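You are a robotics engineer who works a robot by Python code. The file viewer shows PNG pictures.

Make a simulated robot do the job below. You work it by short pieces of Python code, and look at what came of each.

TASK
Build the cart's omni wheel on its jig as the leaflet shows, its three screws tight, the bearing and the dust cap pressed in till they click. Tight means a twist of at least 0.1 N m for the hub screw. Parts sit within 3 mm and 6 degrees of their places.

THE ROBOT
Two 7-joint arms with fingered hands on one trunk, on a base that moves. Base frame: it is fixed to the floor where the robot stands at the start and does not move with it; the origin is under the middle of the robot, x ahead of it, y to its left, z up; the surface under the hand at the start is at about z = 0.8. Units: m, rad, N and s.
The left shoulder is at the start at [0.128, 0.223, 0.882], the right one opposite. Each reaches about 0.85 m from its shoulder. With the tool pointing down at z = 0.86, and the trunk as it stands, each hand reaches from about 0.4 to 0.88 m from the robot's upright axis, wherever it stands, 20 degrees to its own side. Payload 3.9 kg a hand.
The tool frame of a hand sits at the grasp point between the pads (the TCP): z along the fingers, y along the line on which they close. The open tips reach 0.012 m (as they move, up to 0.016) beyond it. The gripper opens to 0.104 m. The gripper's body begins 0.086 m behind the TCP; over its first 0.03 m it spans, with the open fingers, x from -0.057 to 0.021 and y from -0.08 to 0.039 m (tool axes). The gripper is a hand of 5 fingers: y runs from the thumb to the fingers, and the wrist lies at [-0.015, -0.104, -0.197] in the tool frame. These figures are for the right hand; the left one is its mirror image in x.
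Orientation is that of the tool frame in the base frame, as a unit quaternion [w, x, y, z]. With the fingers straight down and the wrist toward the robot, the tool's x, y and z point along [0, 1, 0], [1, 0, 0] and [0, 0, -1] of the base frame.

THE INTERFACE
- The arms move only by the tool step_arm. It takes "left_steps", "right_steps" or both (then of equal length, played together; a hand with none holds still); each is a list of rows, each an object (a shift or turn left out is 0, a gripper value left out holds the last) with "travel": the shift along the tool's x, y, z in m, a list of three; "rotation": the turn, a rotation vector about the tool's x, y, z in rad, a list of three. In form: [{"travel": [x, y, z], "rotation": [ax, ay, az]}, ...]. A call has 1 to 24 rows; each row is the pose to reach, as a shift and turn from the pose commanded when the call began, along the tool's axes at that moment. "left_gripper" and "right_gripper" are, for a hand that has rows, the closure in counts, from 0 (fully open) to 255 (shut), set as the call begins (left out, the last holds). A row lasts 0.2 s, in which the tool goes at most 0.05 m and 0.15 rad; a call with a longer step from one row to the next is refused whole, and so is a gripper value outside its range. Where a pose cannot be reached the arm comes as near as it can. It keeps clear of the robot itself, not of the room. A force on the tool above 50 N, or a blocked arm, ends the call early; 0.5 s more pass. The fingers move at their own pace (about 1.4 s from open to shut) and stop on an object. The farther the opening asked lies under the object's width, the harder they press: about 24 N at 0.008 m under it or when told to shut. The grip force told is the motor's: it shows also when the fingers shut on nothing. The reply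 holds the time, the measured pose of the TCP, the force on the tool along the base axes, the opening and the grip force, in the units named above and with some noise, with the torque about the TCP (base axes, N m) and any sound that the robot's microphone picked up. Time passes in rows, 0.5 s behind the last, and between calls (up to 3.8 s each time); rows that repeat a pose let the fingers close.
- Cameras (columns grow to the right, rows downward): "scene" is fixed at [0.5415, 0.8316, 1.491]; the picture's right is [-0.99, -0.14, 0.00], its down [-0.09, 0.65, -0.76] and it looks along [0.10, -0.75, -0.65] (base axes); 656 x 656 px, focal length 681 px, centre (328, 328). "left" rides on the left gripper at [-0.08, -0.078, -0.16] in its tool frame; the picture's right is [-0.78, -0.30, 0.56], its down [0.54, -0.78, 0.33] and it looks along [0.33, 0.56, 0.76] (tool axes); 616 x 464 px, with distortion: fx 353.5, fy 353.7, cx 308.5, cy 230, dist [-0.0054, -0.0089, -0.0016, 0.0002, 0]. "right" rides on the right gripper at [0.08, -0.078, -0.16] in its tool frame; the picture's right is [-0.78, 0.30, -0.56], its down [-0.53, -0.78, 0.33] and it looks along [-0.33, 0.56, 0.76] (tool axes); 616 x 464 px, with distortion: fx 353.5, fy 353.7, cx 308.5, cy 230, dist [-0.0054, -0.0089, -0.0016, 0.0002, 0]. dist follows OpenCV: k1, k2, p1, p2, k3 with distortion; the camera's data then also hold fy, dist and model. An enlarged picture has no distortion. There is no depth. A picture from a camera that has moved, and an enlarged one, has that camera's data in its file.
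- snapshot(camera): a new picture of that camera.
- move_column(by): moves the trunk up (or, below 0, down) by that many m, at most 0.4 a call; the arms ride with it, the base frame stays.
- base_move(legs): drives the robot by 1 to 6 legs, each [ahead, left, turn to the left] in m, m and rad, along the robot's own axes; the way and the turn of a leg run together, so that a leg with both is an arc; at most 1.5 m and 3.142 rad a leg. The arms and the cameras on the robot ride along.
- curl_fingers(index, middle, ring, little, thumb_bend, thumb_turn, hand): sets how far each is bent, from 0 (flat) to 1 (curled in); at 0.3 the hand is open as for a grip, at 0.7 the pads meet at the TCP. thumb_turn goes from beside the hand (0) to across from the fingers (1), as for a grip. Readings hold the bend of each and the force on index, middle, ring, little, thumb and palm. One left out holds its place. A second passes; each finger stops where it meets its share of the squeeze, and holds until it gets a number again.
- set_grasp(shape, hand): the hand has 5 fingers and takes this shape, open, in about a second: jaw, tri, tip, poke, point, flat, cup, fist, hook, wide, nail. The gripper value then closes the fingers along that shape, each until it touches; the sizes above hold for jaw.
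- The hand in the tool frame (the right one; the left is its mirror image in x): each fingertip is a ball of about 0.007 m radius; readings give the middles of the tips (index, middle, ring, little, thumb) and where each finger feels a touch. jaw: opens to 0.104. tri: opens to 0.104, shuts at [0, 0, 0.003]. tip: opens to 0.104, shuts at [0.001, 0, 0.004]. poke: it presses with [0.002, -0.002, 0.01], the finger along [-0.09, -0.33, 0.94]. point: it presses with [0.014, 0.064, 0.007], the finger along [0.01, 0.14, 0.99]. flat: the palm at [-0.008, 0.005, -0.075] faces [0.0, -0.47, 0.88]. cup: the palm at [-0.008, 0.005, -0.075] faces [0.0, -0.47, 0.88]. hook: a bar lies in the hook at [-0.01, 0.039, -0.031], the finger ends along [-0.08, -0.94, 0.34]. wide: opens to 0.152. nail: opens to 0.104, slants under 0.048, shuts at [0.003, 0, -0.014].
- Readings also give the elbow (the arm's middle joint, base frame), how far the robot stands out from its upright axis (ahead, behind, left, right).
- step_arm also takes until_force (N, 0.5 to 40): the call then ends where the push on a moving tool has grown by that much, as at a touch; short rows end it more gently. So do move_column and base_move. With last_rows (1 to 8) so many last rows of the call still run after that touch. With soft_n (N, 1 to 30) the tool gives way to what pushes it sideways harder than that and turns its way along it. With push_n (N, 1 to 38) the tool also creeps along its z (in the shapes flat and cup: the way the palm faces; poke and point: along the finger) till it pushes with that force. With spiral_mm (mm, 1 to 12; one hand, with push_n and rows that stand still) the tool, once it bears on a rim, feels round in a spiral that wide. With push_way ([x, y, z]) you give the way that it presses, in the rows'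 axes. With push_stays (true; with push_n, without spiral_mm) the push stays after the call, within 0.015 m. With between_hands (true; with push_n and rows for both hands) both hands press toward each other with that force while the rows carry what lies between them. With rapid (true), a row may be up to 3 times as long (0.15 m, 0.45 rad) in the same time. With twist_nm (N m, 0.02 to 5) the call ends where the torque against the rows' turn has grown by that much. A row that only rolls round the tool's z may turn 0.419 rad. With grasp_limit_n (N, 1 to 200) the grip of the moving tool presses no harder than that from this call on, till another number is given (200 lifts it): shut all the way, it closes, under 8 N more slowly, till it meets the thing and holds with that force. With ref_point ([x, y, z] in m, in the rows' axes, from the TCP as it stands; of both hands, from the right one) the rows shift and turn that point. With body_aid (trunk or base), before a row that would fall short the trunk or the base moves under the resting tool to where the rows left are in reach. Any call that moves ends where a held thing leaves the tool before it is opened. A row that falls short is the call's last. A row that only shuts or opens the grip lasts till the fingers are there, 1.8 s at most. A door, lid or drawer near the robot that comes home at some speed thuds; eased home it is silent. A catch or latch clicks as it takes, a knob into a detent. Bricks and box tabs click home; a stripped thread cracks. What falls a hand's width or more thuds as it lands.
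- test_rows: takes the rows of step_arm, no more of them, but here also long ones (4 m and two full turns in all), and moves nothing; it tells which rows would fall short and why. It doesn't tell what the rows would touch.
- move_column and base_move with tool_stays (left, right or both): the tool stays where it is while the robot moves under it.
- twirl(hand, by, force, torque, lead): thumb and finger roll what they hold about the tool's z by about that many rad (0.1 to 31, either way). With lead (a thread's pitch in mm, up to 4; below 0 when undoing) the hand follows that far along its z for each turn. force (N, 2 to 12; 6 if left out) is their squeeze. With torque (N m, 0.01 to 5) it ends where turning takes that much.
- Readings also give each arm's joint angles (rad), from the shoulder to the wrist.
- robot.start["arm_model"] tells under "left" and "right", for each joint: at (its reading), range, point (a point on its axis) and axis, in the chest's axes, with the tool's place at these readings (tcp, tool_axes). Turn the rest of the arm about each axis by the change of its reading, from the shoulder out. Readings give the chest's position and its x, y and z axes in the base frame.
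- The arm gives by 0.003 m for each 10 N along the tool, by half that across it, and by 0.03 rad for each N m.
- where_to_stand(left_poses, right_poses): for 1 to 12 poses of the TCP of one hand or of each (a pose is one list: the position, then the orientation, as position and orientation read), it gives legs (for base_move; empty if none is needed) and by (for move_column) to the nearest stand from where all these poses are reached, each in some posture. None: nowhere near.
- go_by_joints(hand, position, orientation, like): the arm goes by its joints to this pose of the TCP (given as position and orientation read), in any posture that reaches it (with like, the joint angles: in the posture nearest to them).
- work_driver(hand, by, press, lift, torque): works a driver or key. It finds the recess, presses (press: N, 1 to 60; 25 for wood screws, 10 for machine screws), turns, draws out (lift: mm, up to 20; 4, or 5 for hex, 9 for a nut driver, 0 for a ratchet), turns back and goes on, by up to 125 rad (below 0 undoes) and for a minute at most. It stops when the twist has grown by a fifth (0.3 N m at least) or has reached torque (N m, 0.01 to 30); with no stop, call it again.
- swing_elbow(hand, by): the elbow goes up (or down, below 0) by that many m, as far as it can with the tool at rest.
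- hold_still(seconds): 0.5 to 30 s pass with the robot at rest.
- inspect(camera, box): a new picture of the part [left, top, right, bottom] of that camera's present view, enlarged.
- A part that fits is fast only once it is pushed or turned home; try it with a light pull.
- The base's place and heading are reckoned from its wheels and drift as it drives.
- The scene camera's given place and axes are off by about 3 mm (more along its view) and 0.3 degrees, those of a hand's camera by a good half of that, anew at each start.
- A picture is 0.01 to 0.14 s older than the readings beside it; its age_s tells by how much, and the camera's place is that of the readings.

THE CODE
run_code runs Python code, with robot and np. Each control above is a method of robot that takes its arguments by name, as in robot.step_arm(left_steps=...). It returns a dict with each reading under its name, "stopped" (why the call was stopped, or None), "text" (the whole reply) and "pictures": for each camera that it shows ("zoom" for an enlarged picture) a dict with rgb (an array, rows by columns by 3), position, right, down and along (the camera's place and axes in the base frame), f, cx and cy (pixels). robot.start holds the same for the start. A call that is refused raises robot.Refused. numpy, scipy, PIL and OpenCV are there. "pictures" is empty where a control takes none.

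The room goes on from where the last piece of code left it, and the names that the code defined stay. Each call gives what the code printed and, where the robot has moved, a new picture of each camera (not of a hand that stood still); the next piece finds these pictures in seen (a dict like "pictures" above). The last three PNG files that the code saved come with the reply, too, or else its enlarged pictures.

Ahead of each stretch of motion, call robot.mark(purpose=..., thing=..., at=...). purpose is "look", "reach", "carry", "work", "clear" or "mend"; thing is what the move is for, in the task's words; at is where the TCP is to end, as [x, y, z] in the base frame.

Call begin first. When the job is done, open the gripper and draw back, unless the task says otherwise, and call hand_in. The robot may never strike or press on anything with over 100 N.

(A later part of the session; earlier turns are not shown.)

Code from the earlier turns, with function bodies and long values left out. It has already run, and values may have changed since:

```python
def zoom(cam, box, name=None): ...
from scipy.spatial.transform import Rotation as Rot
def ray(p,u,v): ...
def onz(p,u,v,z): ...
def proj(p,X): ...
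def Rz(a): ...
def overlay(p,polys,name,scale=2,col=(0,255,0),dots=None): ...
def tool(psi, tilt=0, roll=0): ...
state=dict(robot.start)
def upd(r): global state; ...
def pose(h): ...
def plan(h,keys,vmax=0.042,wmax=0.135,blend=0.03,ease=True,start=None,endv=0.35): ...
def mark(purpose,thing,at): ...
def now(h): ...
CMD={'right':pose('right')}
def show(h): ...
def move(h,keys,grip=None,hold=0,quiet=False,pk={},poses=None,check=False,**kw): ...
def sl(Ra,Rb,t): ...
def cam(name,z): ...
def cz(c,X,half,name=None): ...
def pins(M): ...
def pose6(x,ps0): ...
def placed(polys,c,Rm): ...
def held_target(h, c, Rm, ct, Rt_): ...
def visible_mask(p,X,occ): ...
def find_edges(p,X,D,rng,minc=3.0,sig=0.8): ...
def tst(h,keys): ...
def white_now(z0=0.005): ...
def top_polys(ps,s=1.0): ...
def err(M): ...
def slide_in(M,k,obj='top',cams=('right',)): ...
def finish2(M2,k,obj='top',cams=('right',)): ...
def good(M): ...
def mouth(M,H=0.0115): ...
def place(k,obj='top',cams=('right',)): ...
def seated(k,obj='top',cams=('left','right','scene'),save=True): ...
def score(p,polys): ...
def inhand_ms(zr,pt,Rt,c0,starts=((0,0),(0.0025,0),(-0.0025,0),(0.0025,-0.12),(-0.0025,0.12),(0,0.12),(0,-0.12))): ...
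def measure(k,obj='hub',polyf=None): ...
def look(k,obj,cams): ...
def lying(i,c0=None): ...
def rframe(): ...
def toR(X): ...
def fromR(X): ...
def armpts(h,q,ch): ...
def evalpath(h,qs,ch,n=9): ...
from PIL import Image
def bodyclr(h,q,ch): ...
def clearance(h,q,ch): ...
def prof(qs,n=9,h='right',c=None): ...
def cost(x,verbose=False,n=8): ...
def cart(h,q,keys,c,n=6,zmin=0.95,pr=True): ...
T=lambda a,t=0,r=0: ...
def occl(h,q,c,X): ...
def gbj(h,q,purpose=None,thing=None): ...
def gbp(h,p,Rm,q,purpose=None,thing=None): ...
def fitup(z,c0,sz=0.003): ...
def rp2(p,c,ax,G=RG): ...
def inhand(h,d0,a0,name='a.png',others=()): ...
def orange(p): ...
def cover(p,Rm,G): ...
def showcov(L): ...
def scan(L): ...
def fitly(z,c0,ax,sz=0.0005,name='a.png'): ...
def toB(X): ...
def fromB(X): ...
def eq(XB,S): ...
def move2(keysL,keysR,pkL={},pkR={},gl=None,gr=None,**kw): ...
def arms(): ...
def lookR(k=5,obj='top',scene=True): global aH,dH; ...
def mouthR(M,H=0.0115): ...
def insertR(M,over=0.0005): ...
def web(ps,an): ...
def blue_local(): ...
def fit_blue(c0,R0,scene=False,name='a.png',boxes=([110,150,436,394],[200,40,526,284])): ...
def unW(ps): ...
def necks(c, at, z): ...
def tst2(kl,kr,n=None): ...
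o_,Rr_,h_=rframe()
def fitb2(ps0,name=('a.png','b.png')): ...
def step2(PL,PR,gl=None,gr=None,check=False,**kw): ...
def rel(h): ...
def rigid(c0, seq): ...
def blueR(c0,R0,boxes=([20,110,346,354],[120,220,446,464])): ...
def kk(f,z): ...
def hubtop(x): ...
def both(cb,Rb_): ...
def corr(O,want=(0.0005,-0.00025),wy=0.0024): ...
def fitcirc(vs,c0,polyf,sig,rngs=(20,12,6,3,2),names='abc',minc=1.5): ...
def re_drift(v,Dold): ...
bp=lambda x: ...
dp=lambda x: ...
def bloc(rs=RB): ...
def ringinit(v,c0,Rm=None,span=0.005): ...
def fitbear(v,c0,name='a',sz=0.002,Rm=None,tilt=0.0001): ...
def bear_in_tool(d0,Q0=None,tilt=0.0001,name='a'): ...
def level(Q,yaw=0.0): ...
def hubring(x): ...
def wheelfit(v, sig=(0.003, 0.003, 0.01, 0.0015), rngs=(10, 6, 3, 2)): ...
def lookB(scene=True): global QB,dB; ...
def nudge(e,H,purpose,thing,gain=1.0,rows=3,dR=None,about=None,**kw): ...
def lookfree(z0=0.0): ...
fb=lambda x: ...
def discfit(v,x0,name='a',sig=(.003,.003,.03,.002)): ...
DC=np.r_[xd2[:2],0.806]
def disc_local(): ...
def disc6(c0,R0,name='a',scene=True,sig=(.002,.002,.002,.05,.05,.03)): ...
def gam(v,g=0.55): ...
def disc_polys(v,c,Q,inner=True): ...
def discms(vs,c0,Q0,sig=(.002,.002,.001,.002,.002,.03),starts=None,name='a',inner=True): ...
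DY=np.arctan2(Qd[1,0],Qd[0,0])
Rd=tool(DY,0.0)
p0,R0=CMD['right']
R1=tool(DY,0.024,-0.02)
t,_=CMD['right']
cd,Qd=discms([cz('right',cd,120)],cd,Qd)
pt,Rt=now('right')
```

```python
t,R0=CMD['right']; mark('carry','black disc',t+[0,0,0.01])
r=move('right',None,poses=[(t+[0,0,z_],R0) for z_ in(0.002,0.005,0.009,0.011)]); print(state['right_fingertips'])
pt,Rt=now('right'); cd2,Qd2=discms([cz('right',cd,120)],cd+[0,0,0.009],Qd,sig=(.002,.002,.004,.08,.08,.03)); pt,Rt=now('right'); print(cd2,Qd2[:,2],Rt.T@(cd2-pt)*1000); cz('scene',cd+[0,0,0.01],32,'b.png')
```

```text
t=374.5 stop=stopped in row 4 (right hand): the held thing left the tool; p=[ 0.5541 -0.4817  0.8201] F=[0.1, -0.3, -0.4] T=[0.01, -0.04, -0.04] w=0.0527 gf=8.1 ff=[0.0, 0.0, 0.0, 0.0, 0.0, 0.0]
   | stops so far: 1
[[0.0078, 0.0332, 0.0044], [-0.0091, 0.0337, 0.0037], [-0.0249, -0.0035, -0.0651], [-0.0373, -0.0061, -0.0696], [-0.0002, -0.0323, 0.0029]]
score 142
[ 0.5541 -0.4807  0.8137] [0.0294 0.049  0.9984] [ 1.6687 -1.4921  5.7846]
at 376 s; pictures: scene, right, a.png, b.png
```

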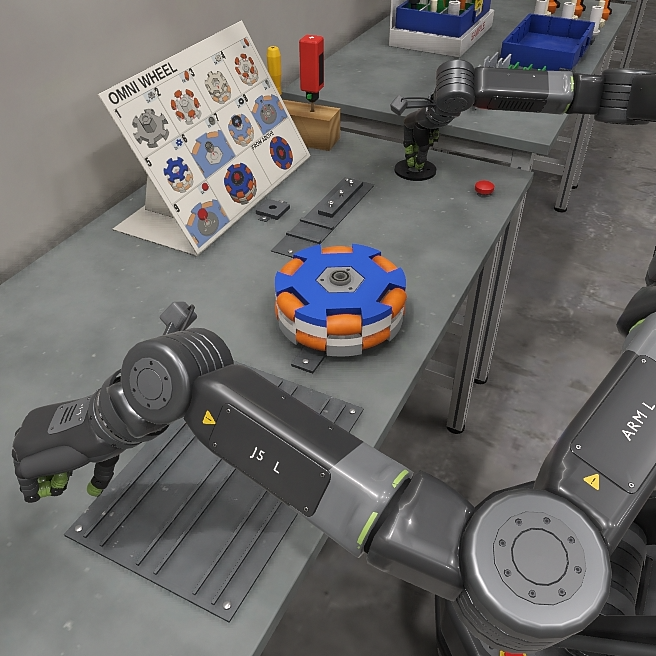

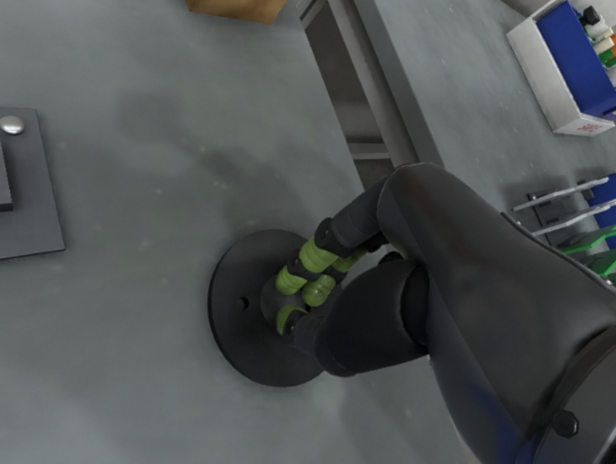

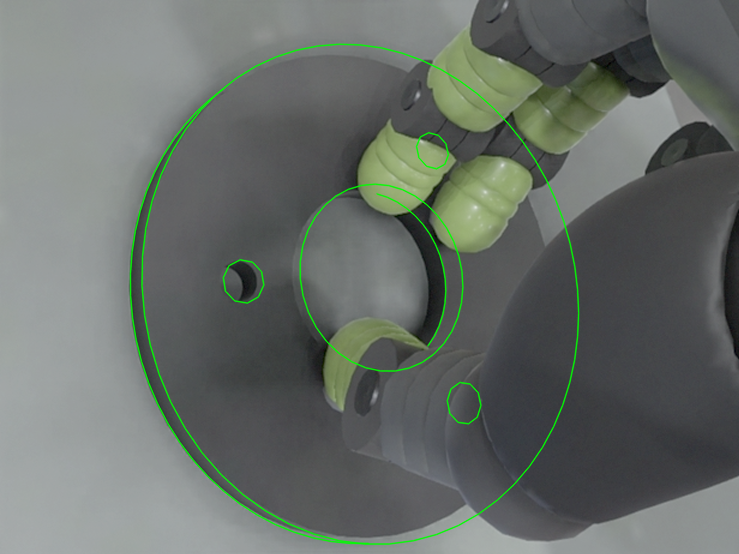

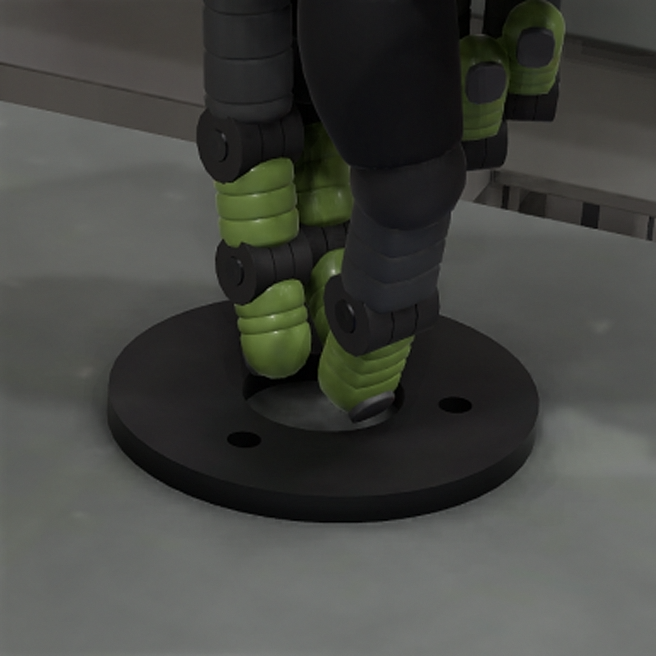

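```python
vk=cam('scene',zoom('scene',[395,130,555,290],'a.png')); vk2=cam('scene',zoom('scene',[470,140,550,220],'b.png'))
cs_,Qs_=discms([vk],cd-[0,0,0.001],Qd,sig=(.005,.005,.0002,.002,.002,.03),starts=[(dx,dy,0) for dx in(-.004,0,.004) for dy in(-.004,0,.004)],name='c'); print(cs_,cd)
```

```text
score 257
[ 0.5553 -0.4795  0.806 ] [ 0.5535 -0.4823  0.807 ]
at 376 s; pictures: a.png, b.png, c.png
```

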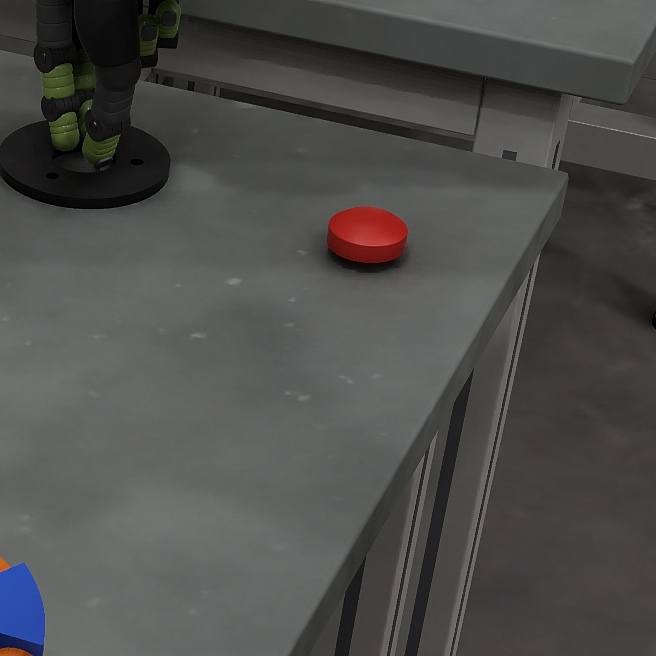

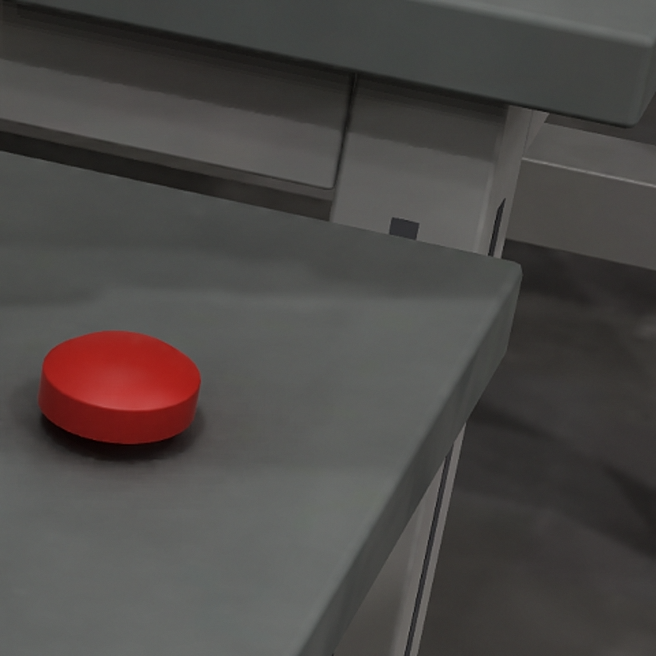

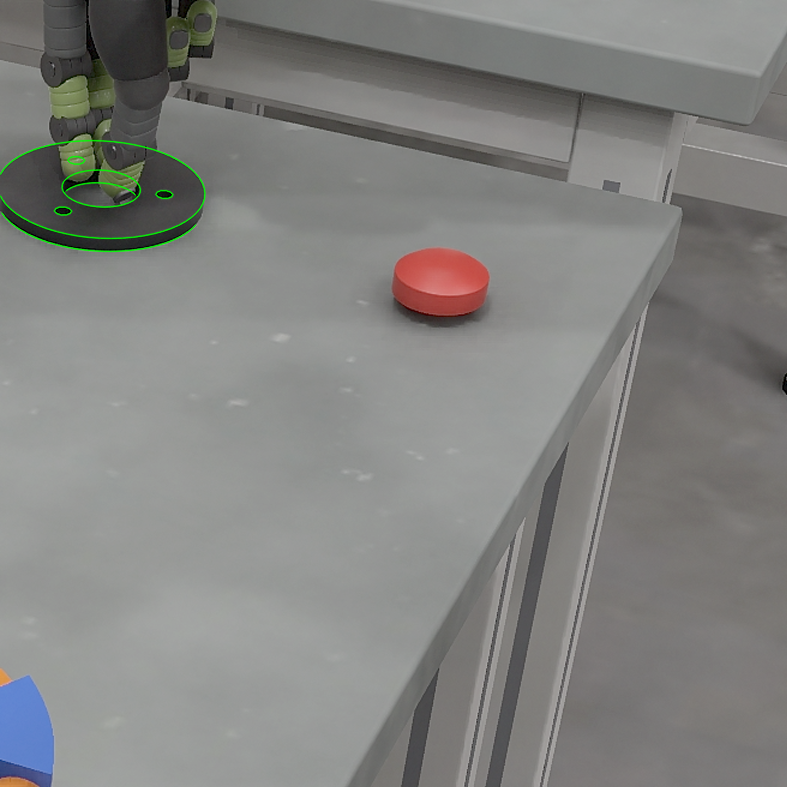

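```python
so=np.r_[(cd-cs_)[:2],0]
E1=np.array([onz(vk2,u,v,0.7995) for u,v in[(0,153),(330,220),(500,258)]])+so; E2=np.array([onz(vk2,u,v,0.799) for u,v in[(521,270),(420,443),(303,650)]])+so
print(toR(E1),toR(E2),toR(cd))
vr=cam('right',zoom('right',[260,0,560,226],'a.png'))
print([toR(onz(vr,u,v,0.7995)).round(4) for u,v in[(83,10),(140,130),(225,330)]])
```

```text
[[ 0.4724 -0.5366  0.7995]
 [ 0.3843 -0.539   0.7995]
 [ 0.3398 -0.5384  0.7995]] [[ 0.3335 -0.5354  0.799 ]
 [ 0.3335 -0.4369  0.799 ]
 [ 0.3326 -0.3308  0.799 ]] [ 0.558  -0.4309  0.807 ]
[array([ 0.8066, -0.5473,  0.7995]), array([ 0.7453, -0.5549,  0.7995]), array([ 0.6475, -0.5605,  0.7995])]
at 376 s; pictures: a.png
```

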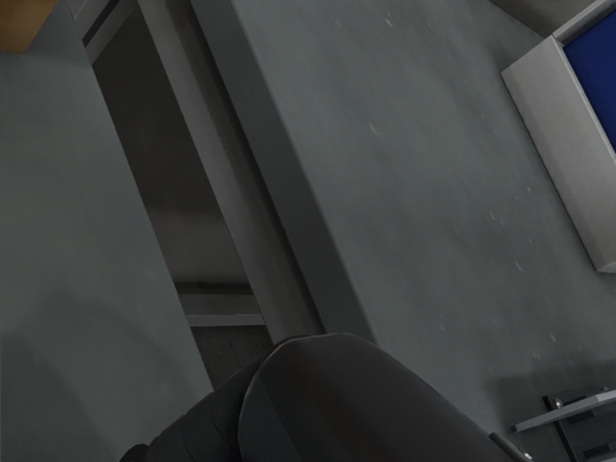

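```python
print([toR(onz(vr,u,v,0.7995)).round(4) for u,v in[(92,65),(215,390)]])
def yz(v,u_,v_):
    o,d=ray(v,u_,v_); return toR(o)[1:],(d@Rr_)[1:]
def inter(a,b):
    t=np.linalg.solve(np.array([a[1],-b[1]]).T,b[0]-a[0]); return a[0]+a[1]*t[0]
print('top',inter(yz(vr,305,175),yz(vk2,600,32)),'bottom',inter(yz(vr,258,165),yz(vk2,590,119)))
```

```text
[array([ 0.7753, -0.5396,  0.7995]), array([ 0.6214, -0.5403,  0.7995])]
top [-0.7079  0.7849] bottom [-0.7131  0.7566]
at 376 s; pictures: none, as the robot has not moved
```

```python
r=upd(robot.test_rows(right_steps=[{'travel':[0,0,0]}])) if False else None
z=robot.snapshot(camera='right'); print({k:z[k] for k in z if 'fingertips' in k and 'right' in k})
Rk=T(-50,0.0); p0,R0=CMD['right']; pt,Rt=now('right'); t=np.r_[cd[:2],0.8135]+(p0-pt)*[0.5,0.5,0]-R0@np.array([0,0.002,0])
R1=tool(DY)
mark('mend','slide the black disc to the corner',t)
r=move('right',None,poses=[(np.r_[t[:2],z_],R1) for z_ in(0.819,0.816,0.8135,0.8125)],until_force=2.0); print(state['right_fingertips']); show('right')
cz('right',cd,70,'a.png'); cz('scene',cd,30,'b.png')
```

```text
{}
t=377.9 stop=stopped in row 4 (right hand): the force on the tool changed p=[ 0.5533 -0.4794  0.8111] F=[0.1, 0.2, -0.2] T=[0.0, -0.03, -0.02] w=0.0 gf=8.1 ff=[0.0, 0.0, 0.0, 0.1, 0.0, 0.1]
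   | stops so far: 1
[[0.008, 0.0009, 0.0042], [-0.0089, 0.0018, 0.0029], [-0.0253, -0.0061, -0.0648], [-0.0368, -0.007, -0.0685], [0.0003, -0.0046, 0.0017]]
now [ 0.5528 -0.4786  0.8119] off cmd mm [-0.1  1.4  0.8] mrad [ 0.1  0.9 -4.1]
at 378 s; pictures: scene, right, a.png, b.png
```

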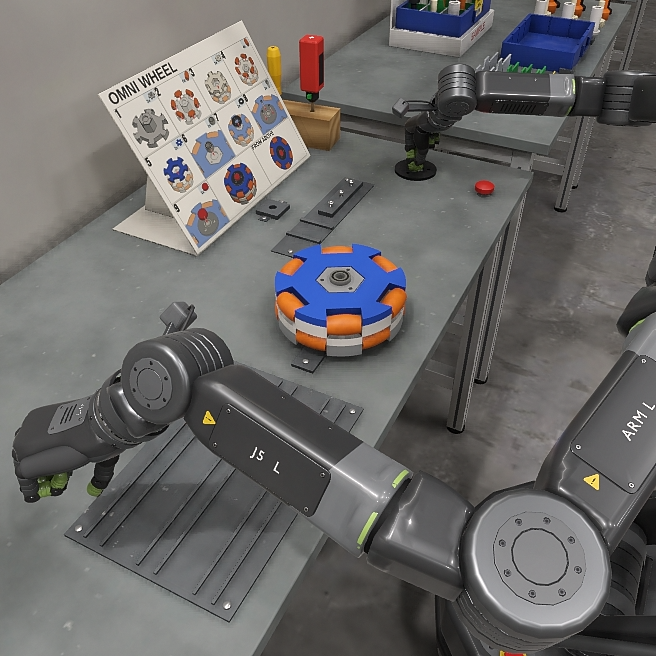

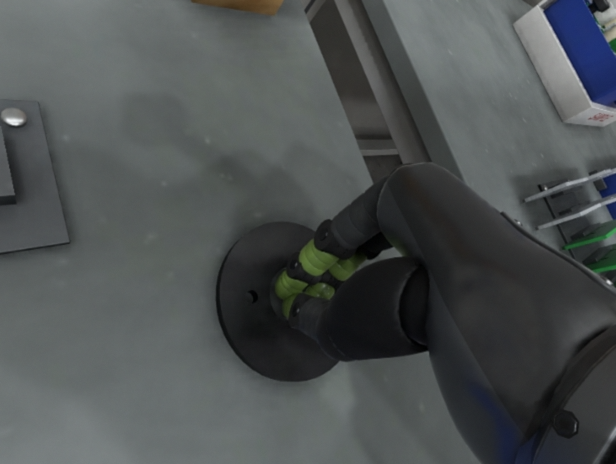

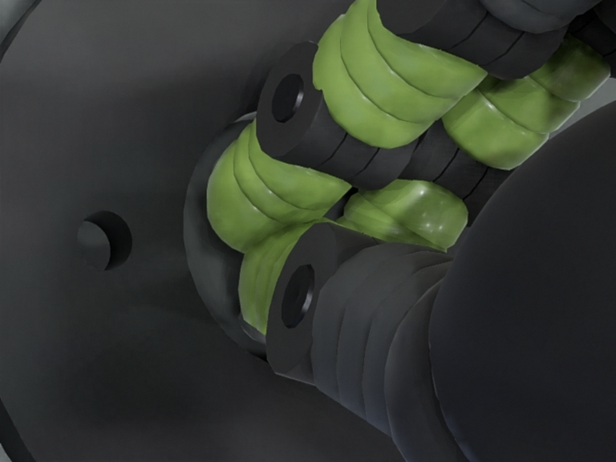

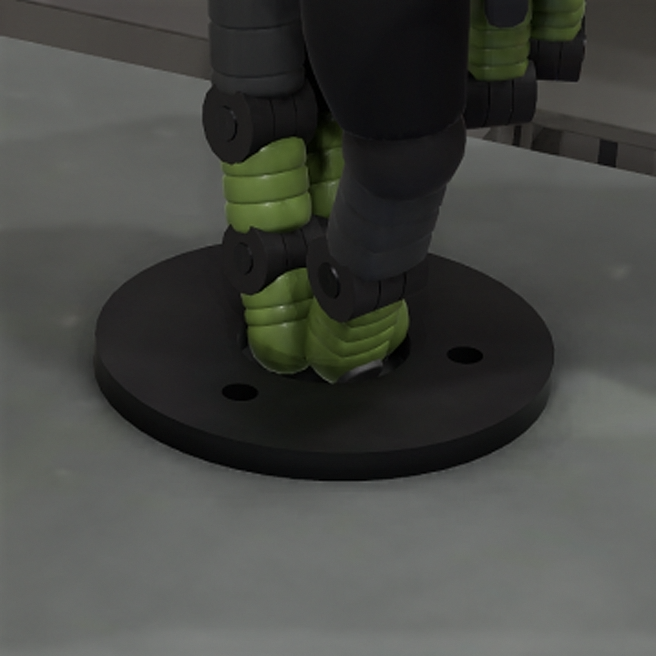

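```python
p0,R0=CMD['right']; zt=p0[2]+0.001
tk=fromR((0.333+0.019,-0.539+0.019,zt)); via=fromR((0.45,-0.497,zt))
keys=[(via,sl(R0,Rk,0.5)),(tk+(via-tk)*0.12,Rk)]
ps=plan('right',keys,start=(np.r_[p0[:2],zt],R0),vmax=0.02,blend=0.03,endv=0.3)
mark('mend','slide the black disc to the corner',keys[-1][0])
r=move('right',None,poses=ps,check=True); arms(); show('right')
def corner_look():
    pt,Rt=now('right'); v=cam('right',zoom('right',[130,180,490,451]))
    c,Q=discms([v],np.r_[pt[:2],0.8072]+[0.002,0.001,0],Qd,sig=(.004,.004,.001,.002,.002,.1),starts=[(dx,dy,w) for dx in(-.002,.002) for dy in(-.002,.002) for w in(-.1,0,.1)],inner=False)
    C0=fromR((0.333,-0.539,0.8007)); overlay(gam(v),disc_polys(v,c,Q,False)+[np.array([C0+Rr_@[0.15,0,0],C0,C0+Rr_@[0,0.15,0]])],'a.png',1.4)
    print('disc centre from corner',toR(c)-[0.333,-0.539,0],np.arctan2(Q[1,0],Q[0,0])); cz('scene',c,35,'b.png'); return c,Q,v
cd,Qd,v=corner_look()
```

```text
t=381.0 stop= p=[ 0.3424 -0.4997  0.8109] F=[1.6, -0.6, 1.5] T=[0.0, -0.03, -0.03] w=0.0 gf=5.3 ff=[0.1, 0.1, 0.1, 0.0, 0.1, 0.0]
   | stops so far: 1
left q [0.749, 1.258, -0.511, 1.536, 0.836, -1.033, 0.658] elbow B [0.112 0.387 1.048] tcp B [0.548 0.42  0.919]
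right q [0.525, 1.679, -0.923, 2.08, 0.682, -1.07, 1.7] elbow B [ 0.035 -0.696  1.149] tcp B [ 0.367 -0.658  0.811]
now [ 0.3413 -0.5014  0.8114] off cmd mm [-0.7  1.3 -0.7] mrad [-2.9 -4.2 -2.3]
score 97
disc centre from corner [0.0336 0.0211 0.806 ] -0.9903110714176607
at 381 s; pictures: scene, right, a.png, b.png
```

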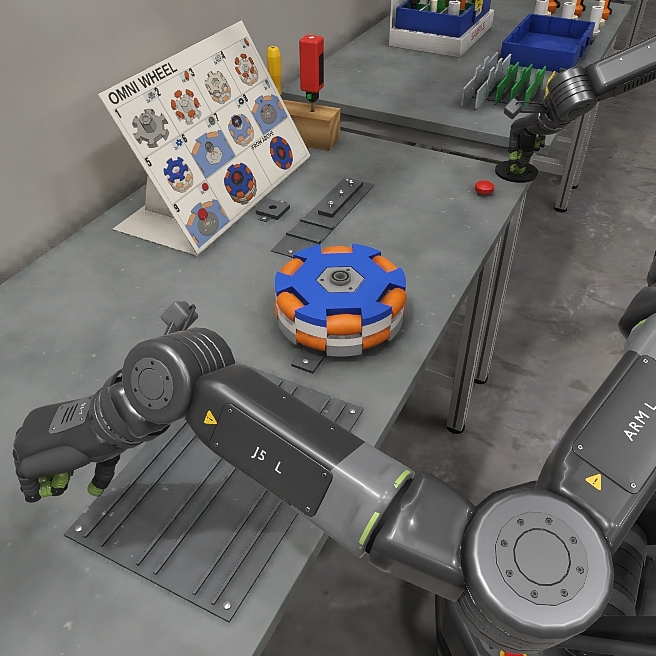

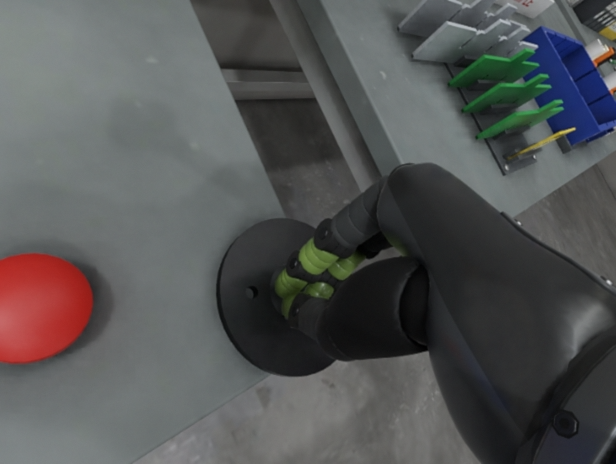

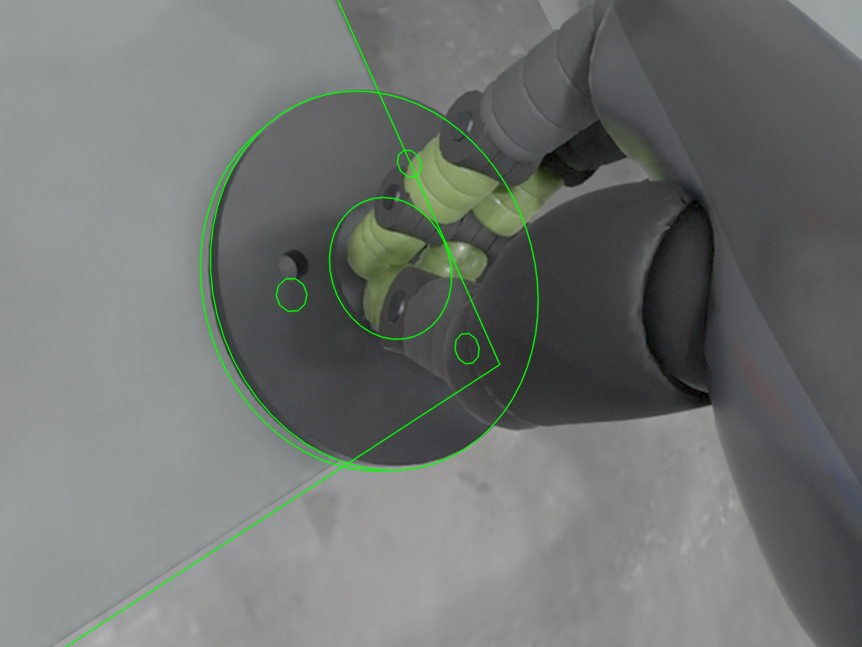

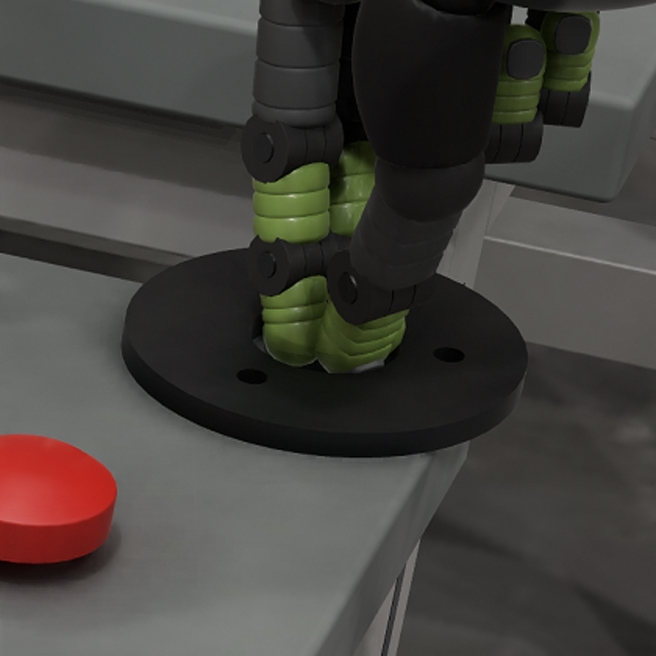

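```python
import inspect as _i
print(pose('right'))
```

```text
(array([ 0.3424, -0.4997,  0.8109]), array([[ 0.93  ,  0.3675,  0.0039],
       [ 0.3675, -0.93  ,  0.0007],
       [ 0.0039,  0.0007, -1.    ]]))
at 381 s; pictures: none, as the robot has not moved
```

```python
pt,Rt=now('right'); print(toR(pt))
v=cam('right',zoom('right',[130,180,490,451]))
Qd=level(Qd,-1.22) if False else Rot.from_euler('z',-1.22).as_matrix()
c,Q=discms([v],np.r_[pt[:2],0.8072]+[0.002,0.001,0],Qd,sig=(.004,.004,.001,.002,.002,.1),starts=[(dx,dy,w) for dx in(-.002,.002) for dy in(-.002,.002) for w in(-.1,0,.1)],inner=False)
C0=fromR((0.333,-0.539,0.8007)); overlay(gam(v),disc_polys(v,c,Q,False)+[np.array([C0+Rr_@[0.15,0,0],C0,C0+Rr_@[0,0.15,0]])],'a.png',1.4)
print('disc centre from corner',toR(c)-[0.333,-0.539,0],np.arctan2(Q[1,0],Q[0,0]),c); cz('scene',c,45,'b.png')
Image.fromarray(robot.snapshot(camera='scene')['pictures']['scene']['rgb']).save('c.png')
```

```text
[ 0.3627 -0.5163  0.8114]
score 119
disc centre from corner [0.0324 0.022  0.8098] -1.24252421369134 [ 0.3436 -0.503   0.8098]
at 381 s; pictures: a.png, b.png, c.png
```

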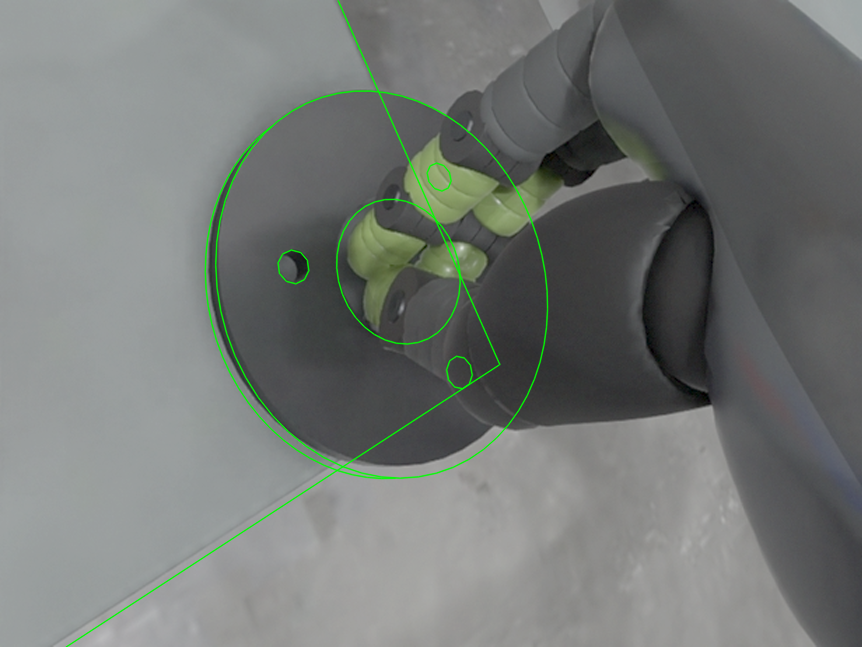

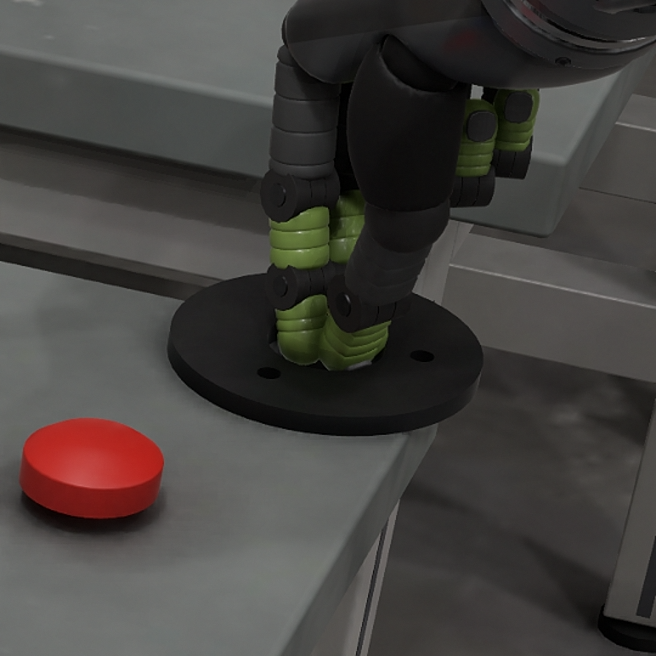

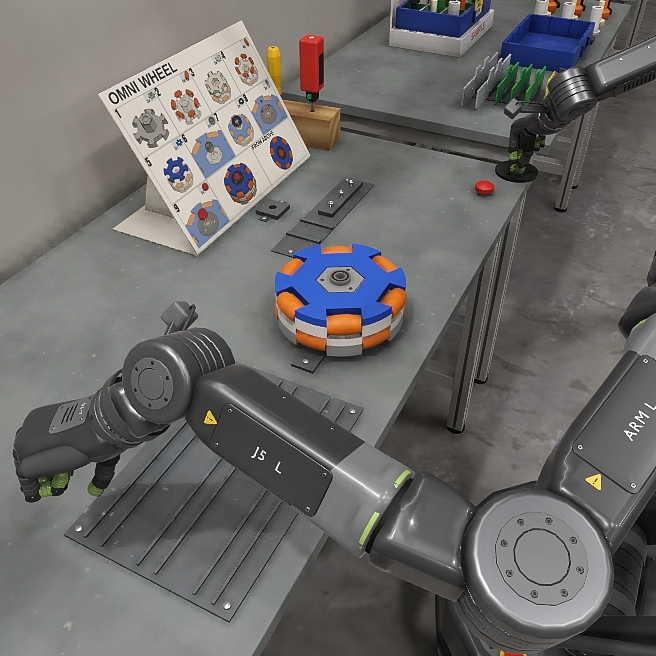

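```python
c,Q=discms([v],np.r_[pt[:2],0.8070]+[0.002,0.001,0],Qd,sig=(.004,.004,.00005,.0002,.0002,.1),starts=[(dx,dy,w) for dx in(-.003,0,.003) for dy in(-.003,0,.003) for w in(-.07,0.03)],inner=False)
overlay(gam(v),disc_polys(v,c,Q,False)+[np.array([C0+Rr_@[0.15,0,0],C0,C0+Rr_@[0,0.15,0]])],'a.png',1.4)
print('disc centre from corner',toR(c)-[0.333,-0.539,0],np.arctan2(Q[1,0],Q[0,0]),c)
print(proj(v,C0+Rr_@[0.1,0,0]),proj(v,C0+Rr_@[0,0.1,0]))
```

```text
score 195
disc centre from corner [0.0336 0.0198 0.807 ] -1.2047696728457877 [ 0.344  -0.5054  0.807 ]
[[243.4549   5.3954]] [[ 80.473  439.6851]]
at 381 s; pictures: a.png
```

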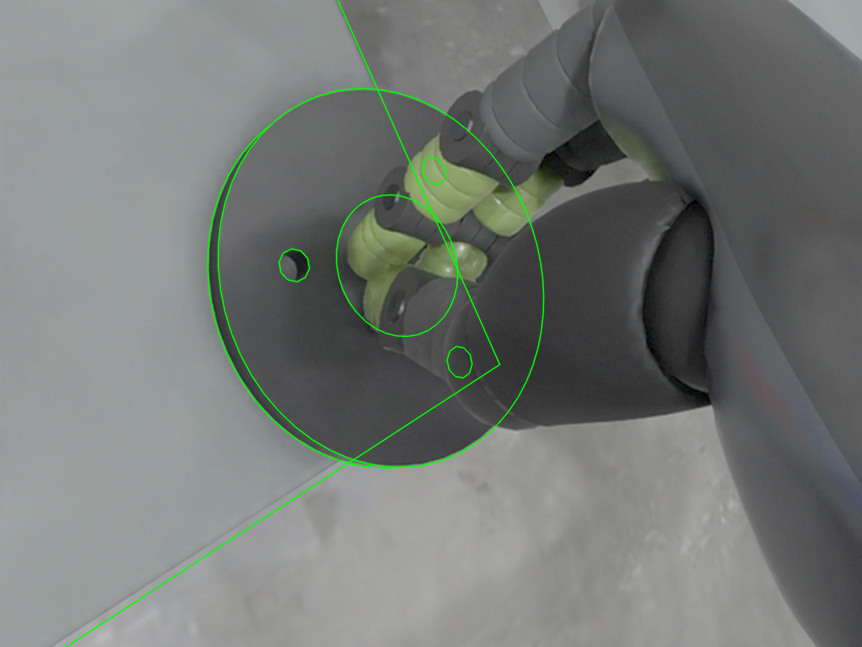

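```python
Qd=Q.copy(); p0,R0=CMD['right']; print(p0,pt)
d=Rr_@np.array([-0.0145,0.0,0])
mark('carry','black disc',p0+d)
r=move('right',None,poses=[(p0+d*f,R0) for f in (0.25,0.55,0.85,1.0)])
pt,Rt=now('right'); v=cam('right',zoom('right',[130,180,490,451]))
def dfit(v,c0,Qd,inner=False,sp=.003,ws=(-.05,0.05)):
    return discms([v],c0,Qd,sig=(.004,.004,.00005,.0002,.0002,.1),starts=[(dx,dy,w) for dx in(-sp,0,sp) for dy in(-sp,0,sp) for w in ws],inner=inner)
c,Q=dfit(v,c+d,Qd)
overlay(gam(v),disc_polys(v,c,Q,False)+[np.array([C0+Rr_@[0.15,0,0],C0,C0+Rr_@[0,0.15,0]])],'a.png',1.4)
print('disc centre from corner',toR(c)-[0.333,-0.539,0],np.arctan2(Q[1,0],Q[0,0]),c); _=cz('scene',c,35,'b.png')
```

```text
[ 0.342  -0.5027  0.8121] [ 0.3413 -0.5014  0.8114]
t=382.3 stop= p=[ 0.3273 -0.4982  0.8116] F=[0.9, -0.6, 1.7] T=[0.0, -0.01, 0.02] w=0.0 gf=5.7 ff=[0.1, 0.0, 0.1, 0.0, 0.0, 0.0]
   | stops so far: 1
score 159
disc centre from corner [0.0201 0.0181 0.807 ] -1.1698592211848693 [ 0.3307 -0.5028  0.807 ]
at 382 s; pictures: scene, right, a.png, b.png
```

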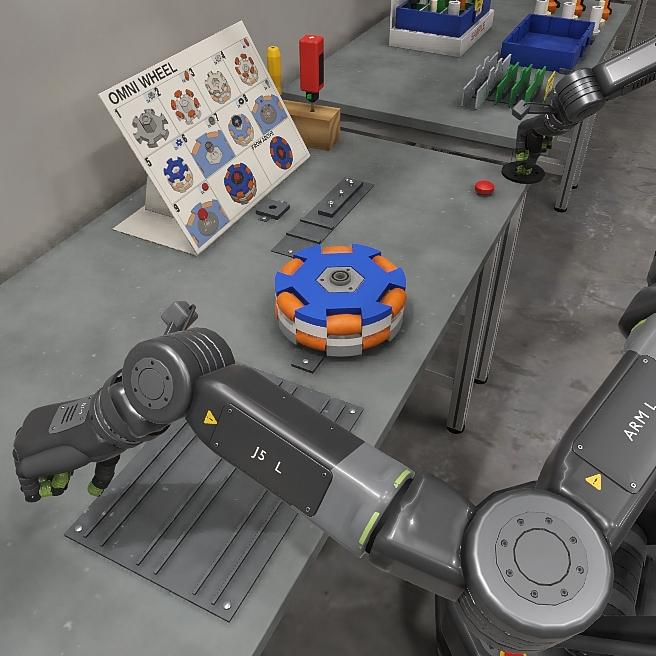

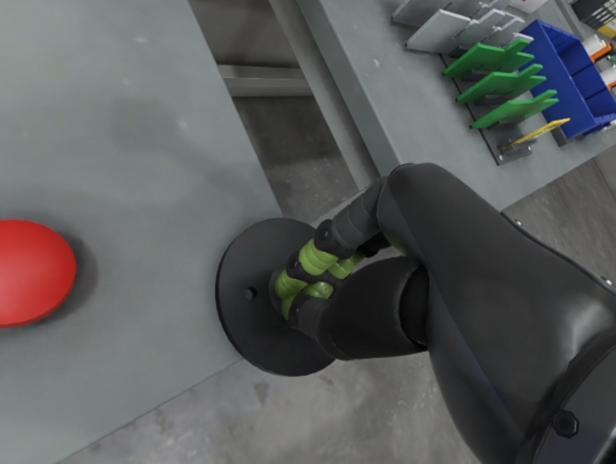

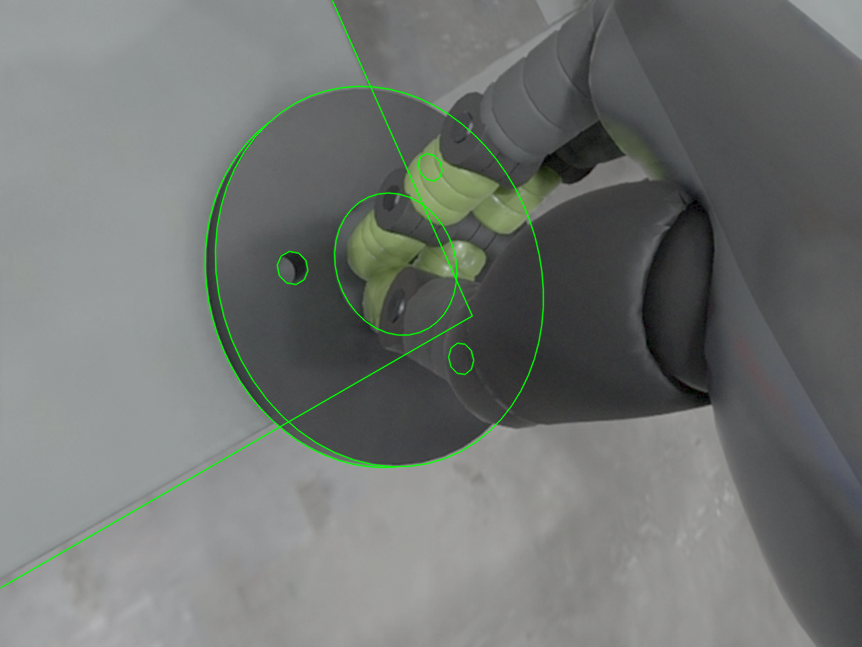

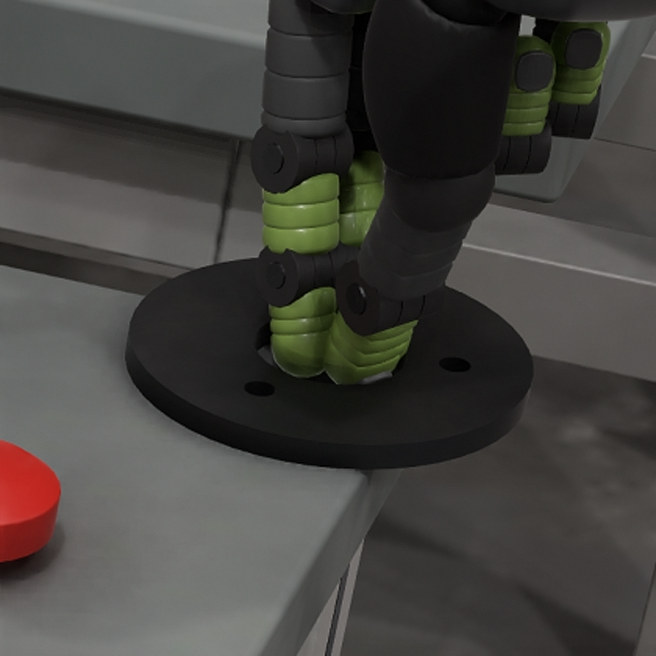

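```python
Qd=Q.copy(); cD=c.copy(); p0,R0=CMD['right']
d=np.r_[(cD-pt)[:2]*0.3,0]
mark('reach','black disc',p0+d+[0,0,0.018])
r=move('right',None,poses=[(p0+d+[0,0,z],R0) for z in (0.001,0.005,0.012,0.018)])
r=move('right',None,poses=[(p0+d+[0,0,0.018],R0)],grip=0)
print(state['right_fingertips'] if 'right_fingertips' in state else [k for k in state if k.startswith('right')])
pt,Rt=now('right'); v=cam('right',zoom('right',[130,180,490,451]))
c,Q=dfit(v,cD,Qd,inner=True,sp=.002)
print('disc centre from corner',toR(c)-[0.333,-0.539,0],np.arctan2(Q[1,0],Q[0,0]),c,Rt.T@(c-pt)); _=cz('scene',c,45,'b.png')
```

```text
t=383.7 stop= p=[ 0.3273 -0.5001  0.8296] F=[0.5, 0.6, 0.9] T=[-0.01, -0.03, 0.0] w=0.0 gf=7.9 ff=[0.0, 0.1, 0.0, 0.1, 0.0, 0.1]
   | stops so far: 1
t=389.5 stop= p=[ 0.3288 -0.5001  0.8292] F=[0.3, -0.5, 0.6] T=[-0.01, 0.02, -0.01] w=0.0965 gf=0.0 ff=[0.0, 0.1, 0.0, 0.1, 0.0, 0.0]
   | right_mean force: [0.0, -0.01, -0.05]
   | stops so far: 1
[[0.0084, 0.0573, 0.0029], [-0.0094, 0.0586, 0.0041], [-0.0246, -0.0068, -0.0554], [-0.0361, -0.0085, -0.0628], [-0.0002, -0.0586, 0.0024]]
score 228
disc centre from corner [0.0198 0.0199 0.8069] -1.1863228374459514 [ 0.331  -0.501   0.8069] [0.0014 0.0021 0.0211]
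at 393 s; pictures: scene, right, a.png, b.png
```

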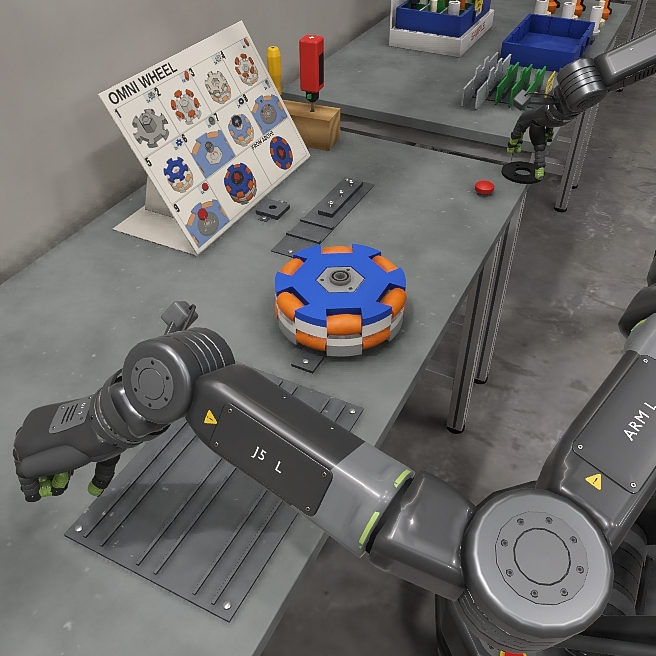

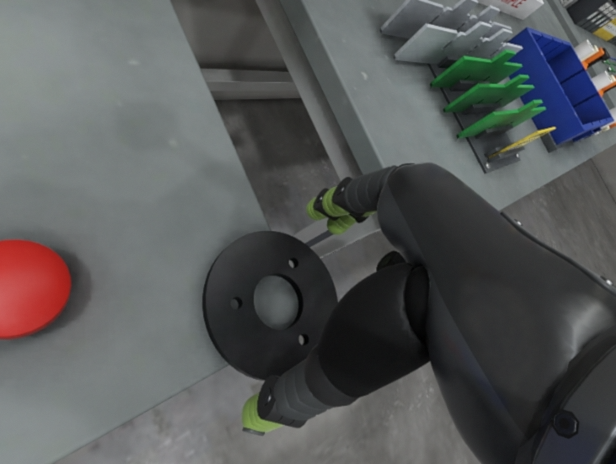

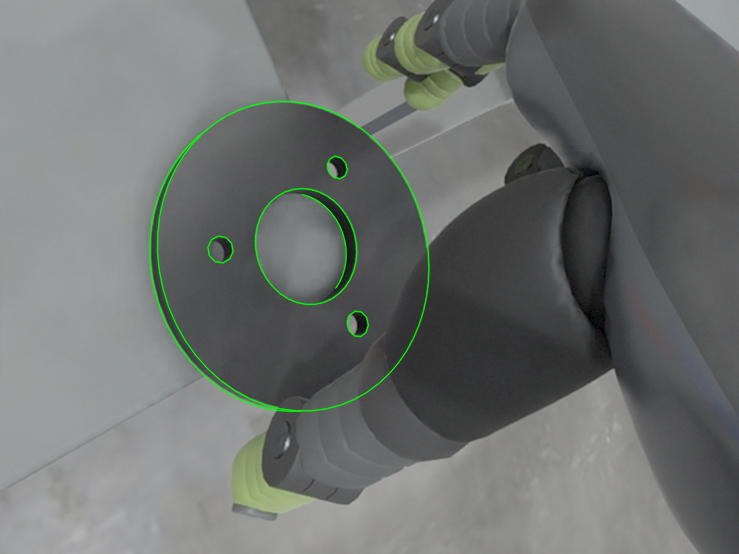

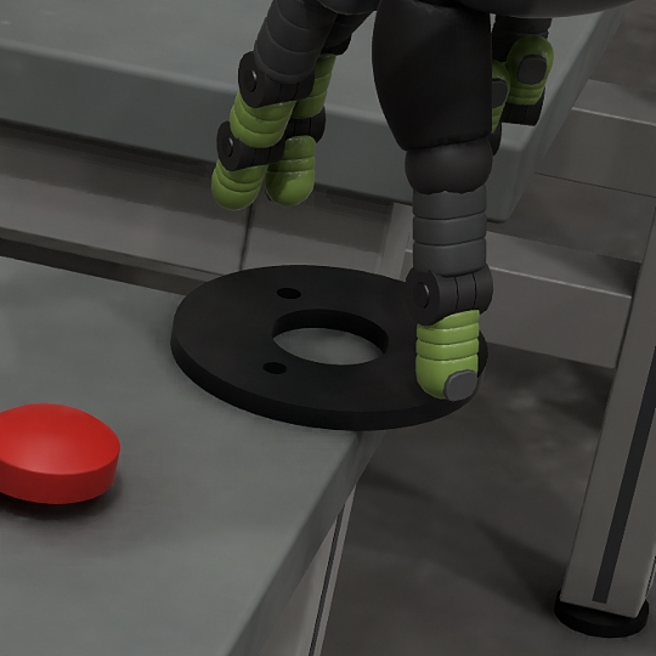

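```python
print({k:state[k] for k in state if k.startswith('right') and ('bend' in k or 'curl' in k)})
cD=c.copy(); Qd=Q.copy(); p0,R0=CMD['right']; print(p0,pt)
e=Rt.T@(c-pt)
t1=p0+Rt@np.array([e[0]+0.0005,e[1]-0.003,0])+[0,0,0.8068-pt[2]]
t2=t1+Rt@np.array([0,-0.0028,0])
mark('reach','black disc',t2)
ps=[(np.r_[t1[:2],p0[2]-0.006],R0),(np.r_[t1[:2],p0[2]-0.014],R0),(t1,R0),(t2,R0)]
r=move('right',None,poses=ps,grasp_limit_n=10,until_force=4)
pt,Rt=now('right'); v=cam('right',zoom('right',[130,160,490,431]))
c,Q=dfit(v,cD,Qd,inner=True,sp=.001,ws=(0,))
print('disc centre from corner',toR(c)-[0.333,-0.539,0],np.arctan2(Q[1,0],Q[0,0]),c,pt,Rt.T@(c-pt)); _=cz('scene',c,40,'b.png')
```

```text
{'right_bend': [0.31, 0.3, 0.95, 0.96, 0.34, 0.97]}
[ 0.3293 -0.4991  0.8301] [ 0.3289 -0.4996  0.828 ]
t=395.5 stop= p=[ 0.3289 -0.4963  0.8087] F=[-0.4, 0.3, -0.1] T=[-0.02, -0.01, 0.02] w=0.0965 gf=0.0 ff=[0.0, 0.0, 0.1, 0.0, 0.0, 0.0]
   | stops so far: 1
score 242
disc centre from corner [0.0205 0.0174 0.8069] -1.1857711455139737 [ 0.3309 -0.5035  0.8069] [ 0.3286 -0.4974  0.8093] [-0.0001  0.0065  0.0024]
at 399 s; pictures: scene, right, a.png, b.png
```

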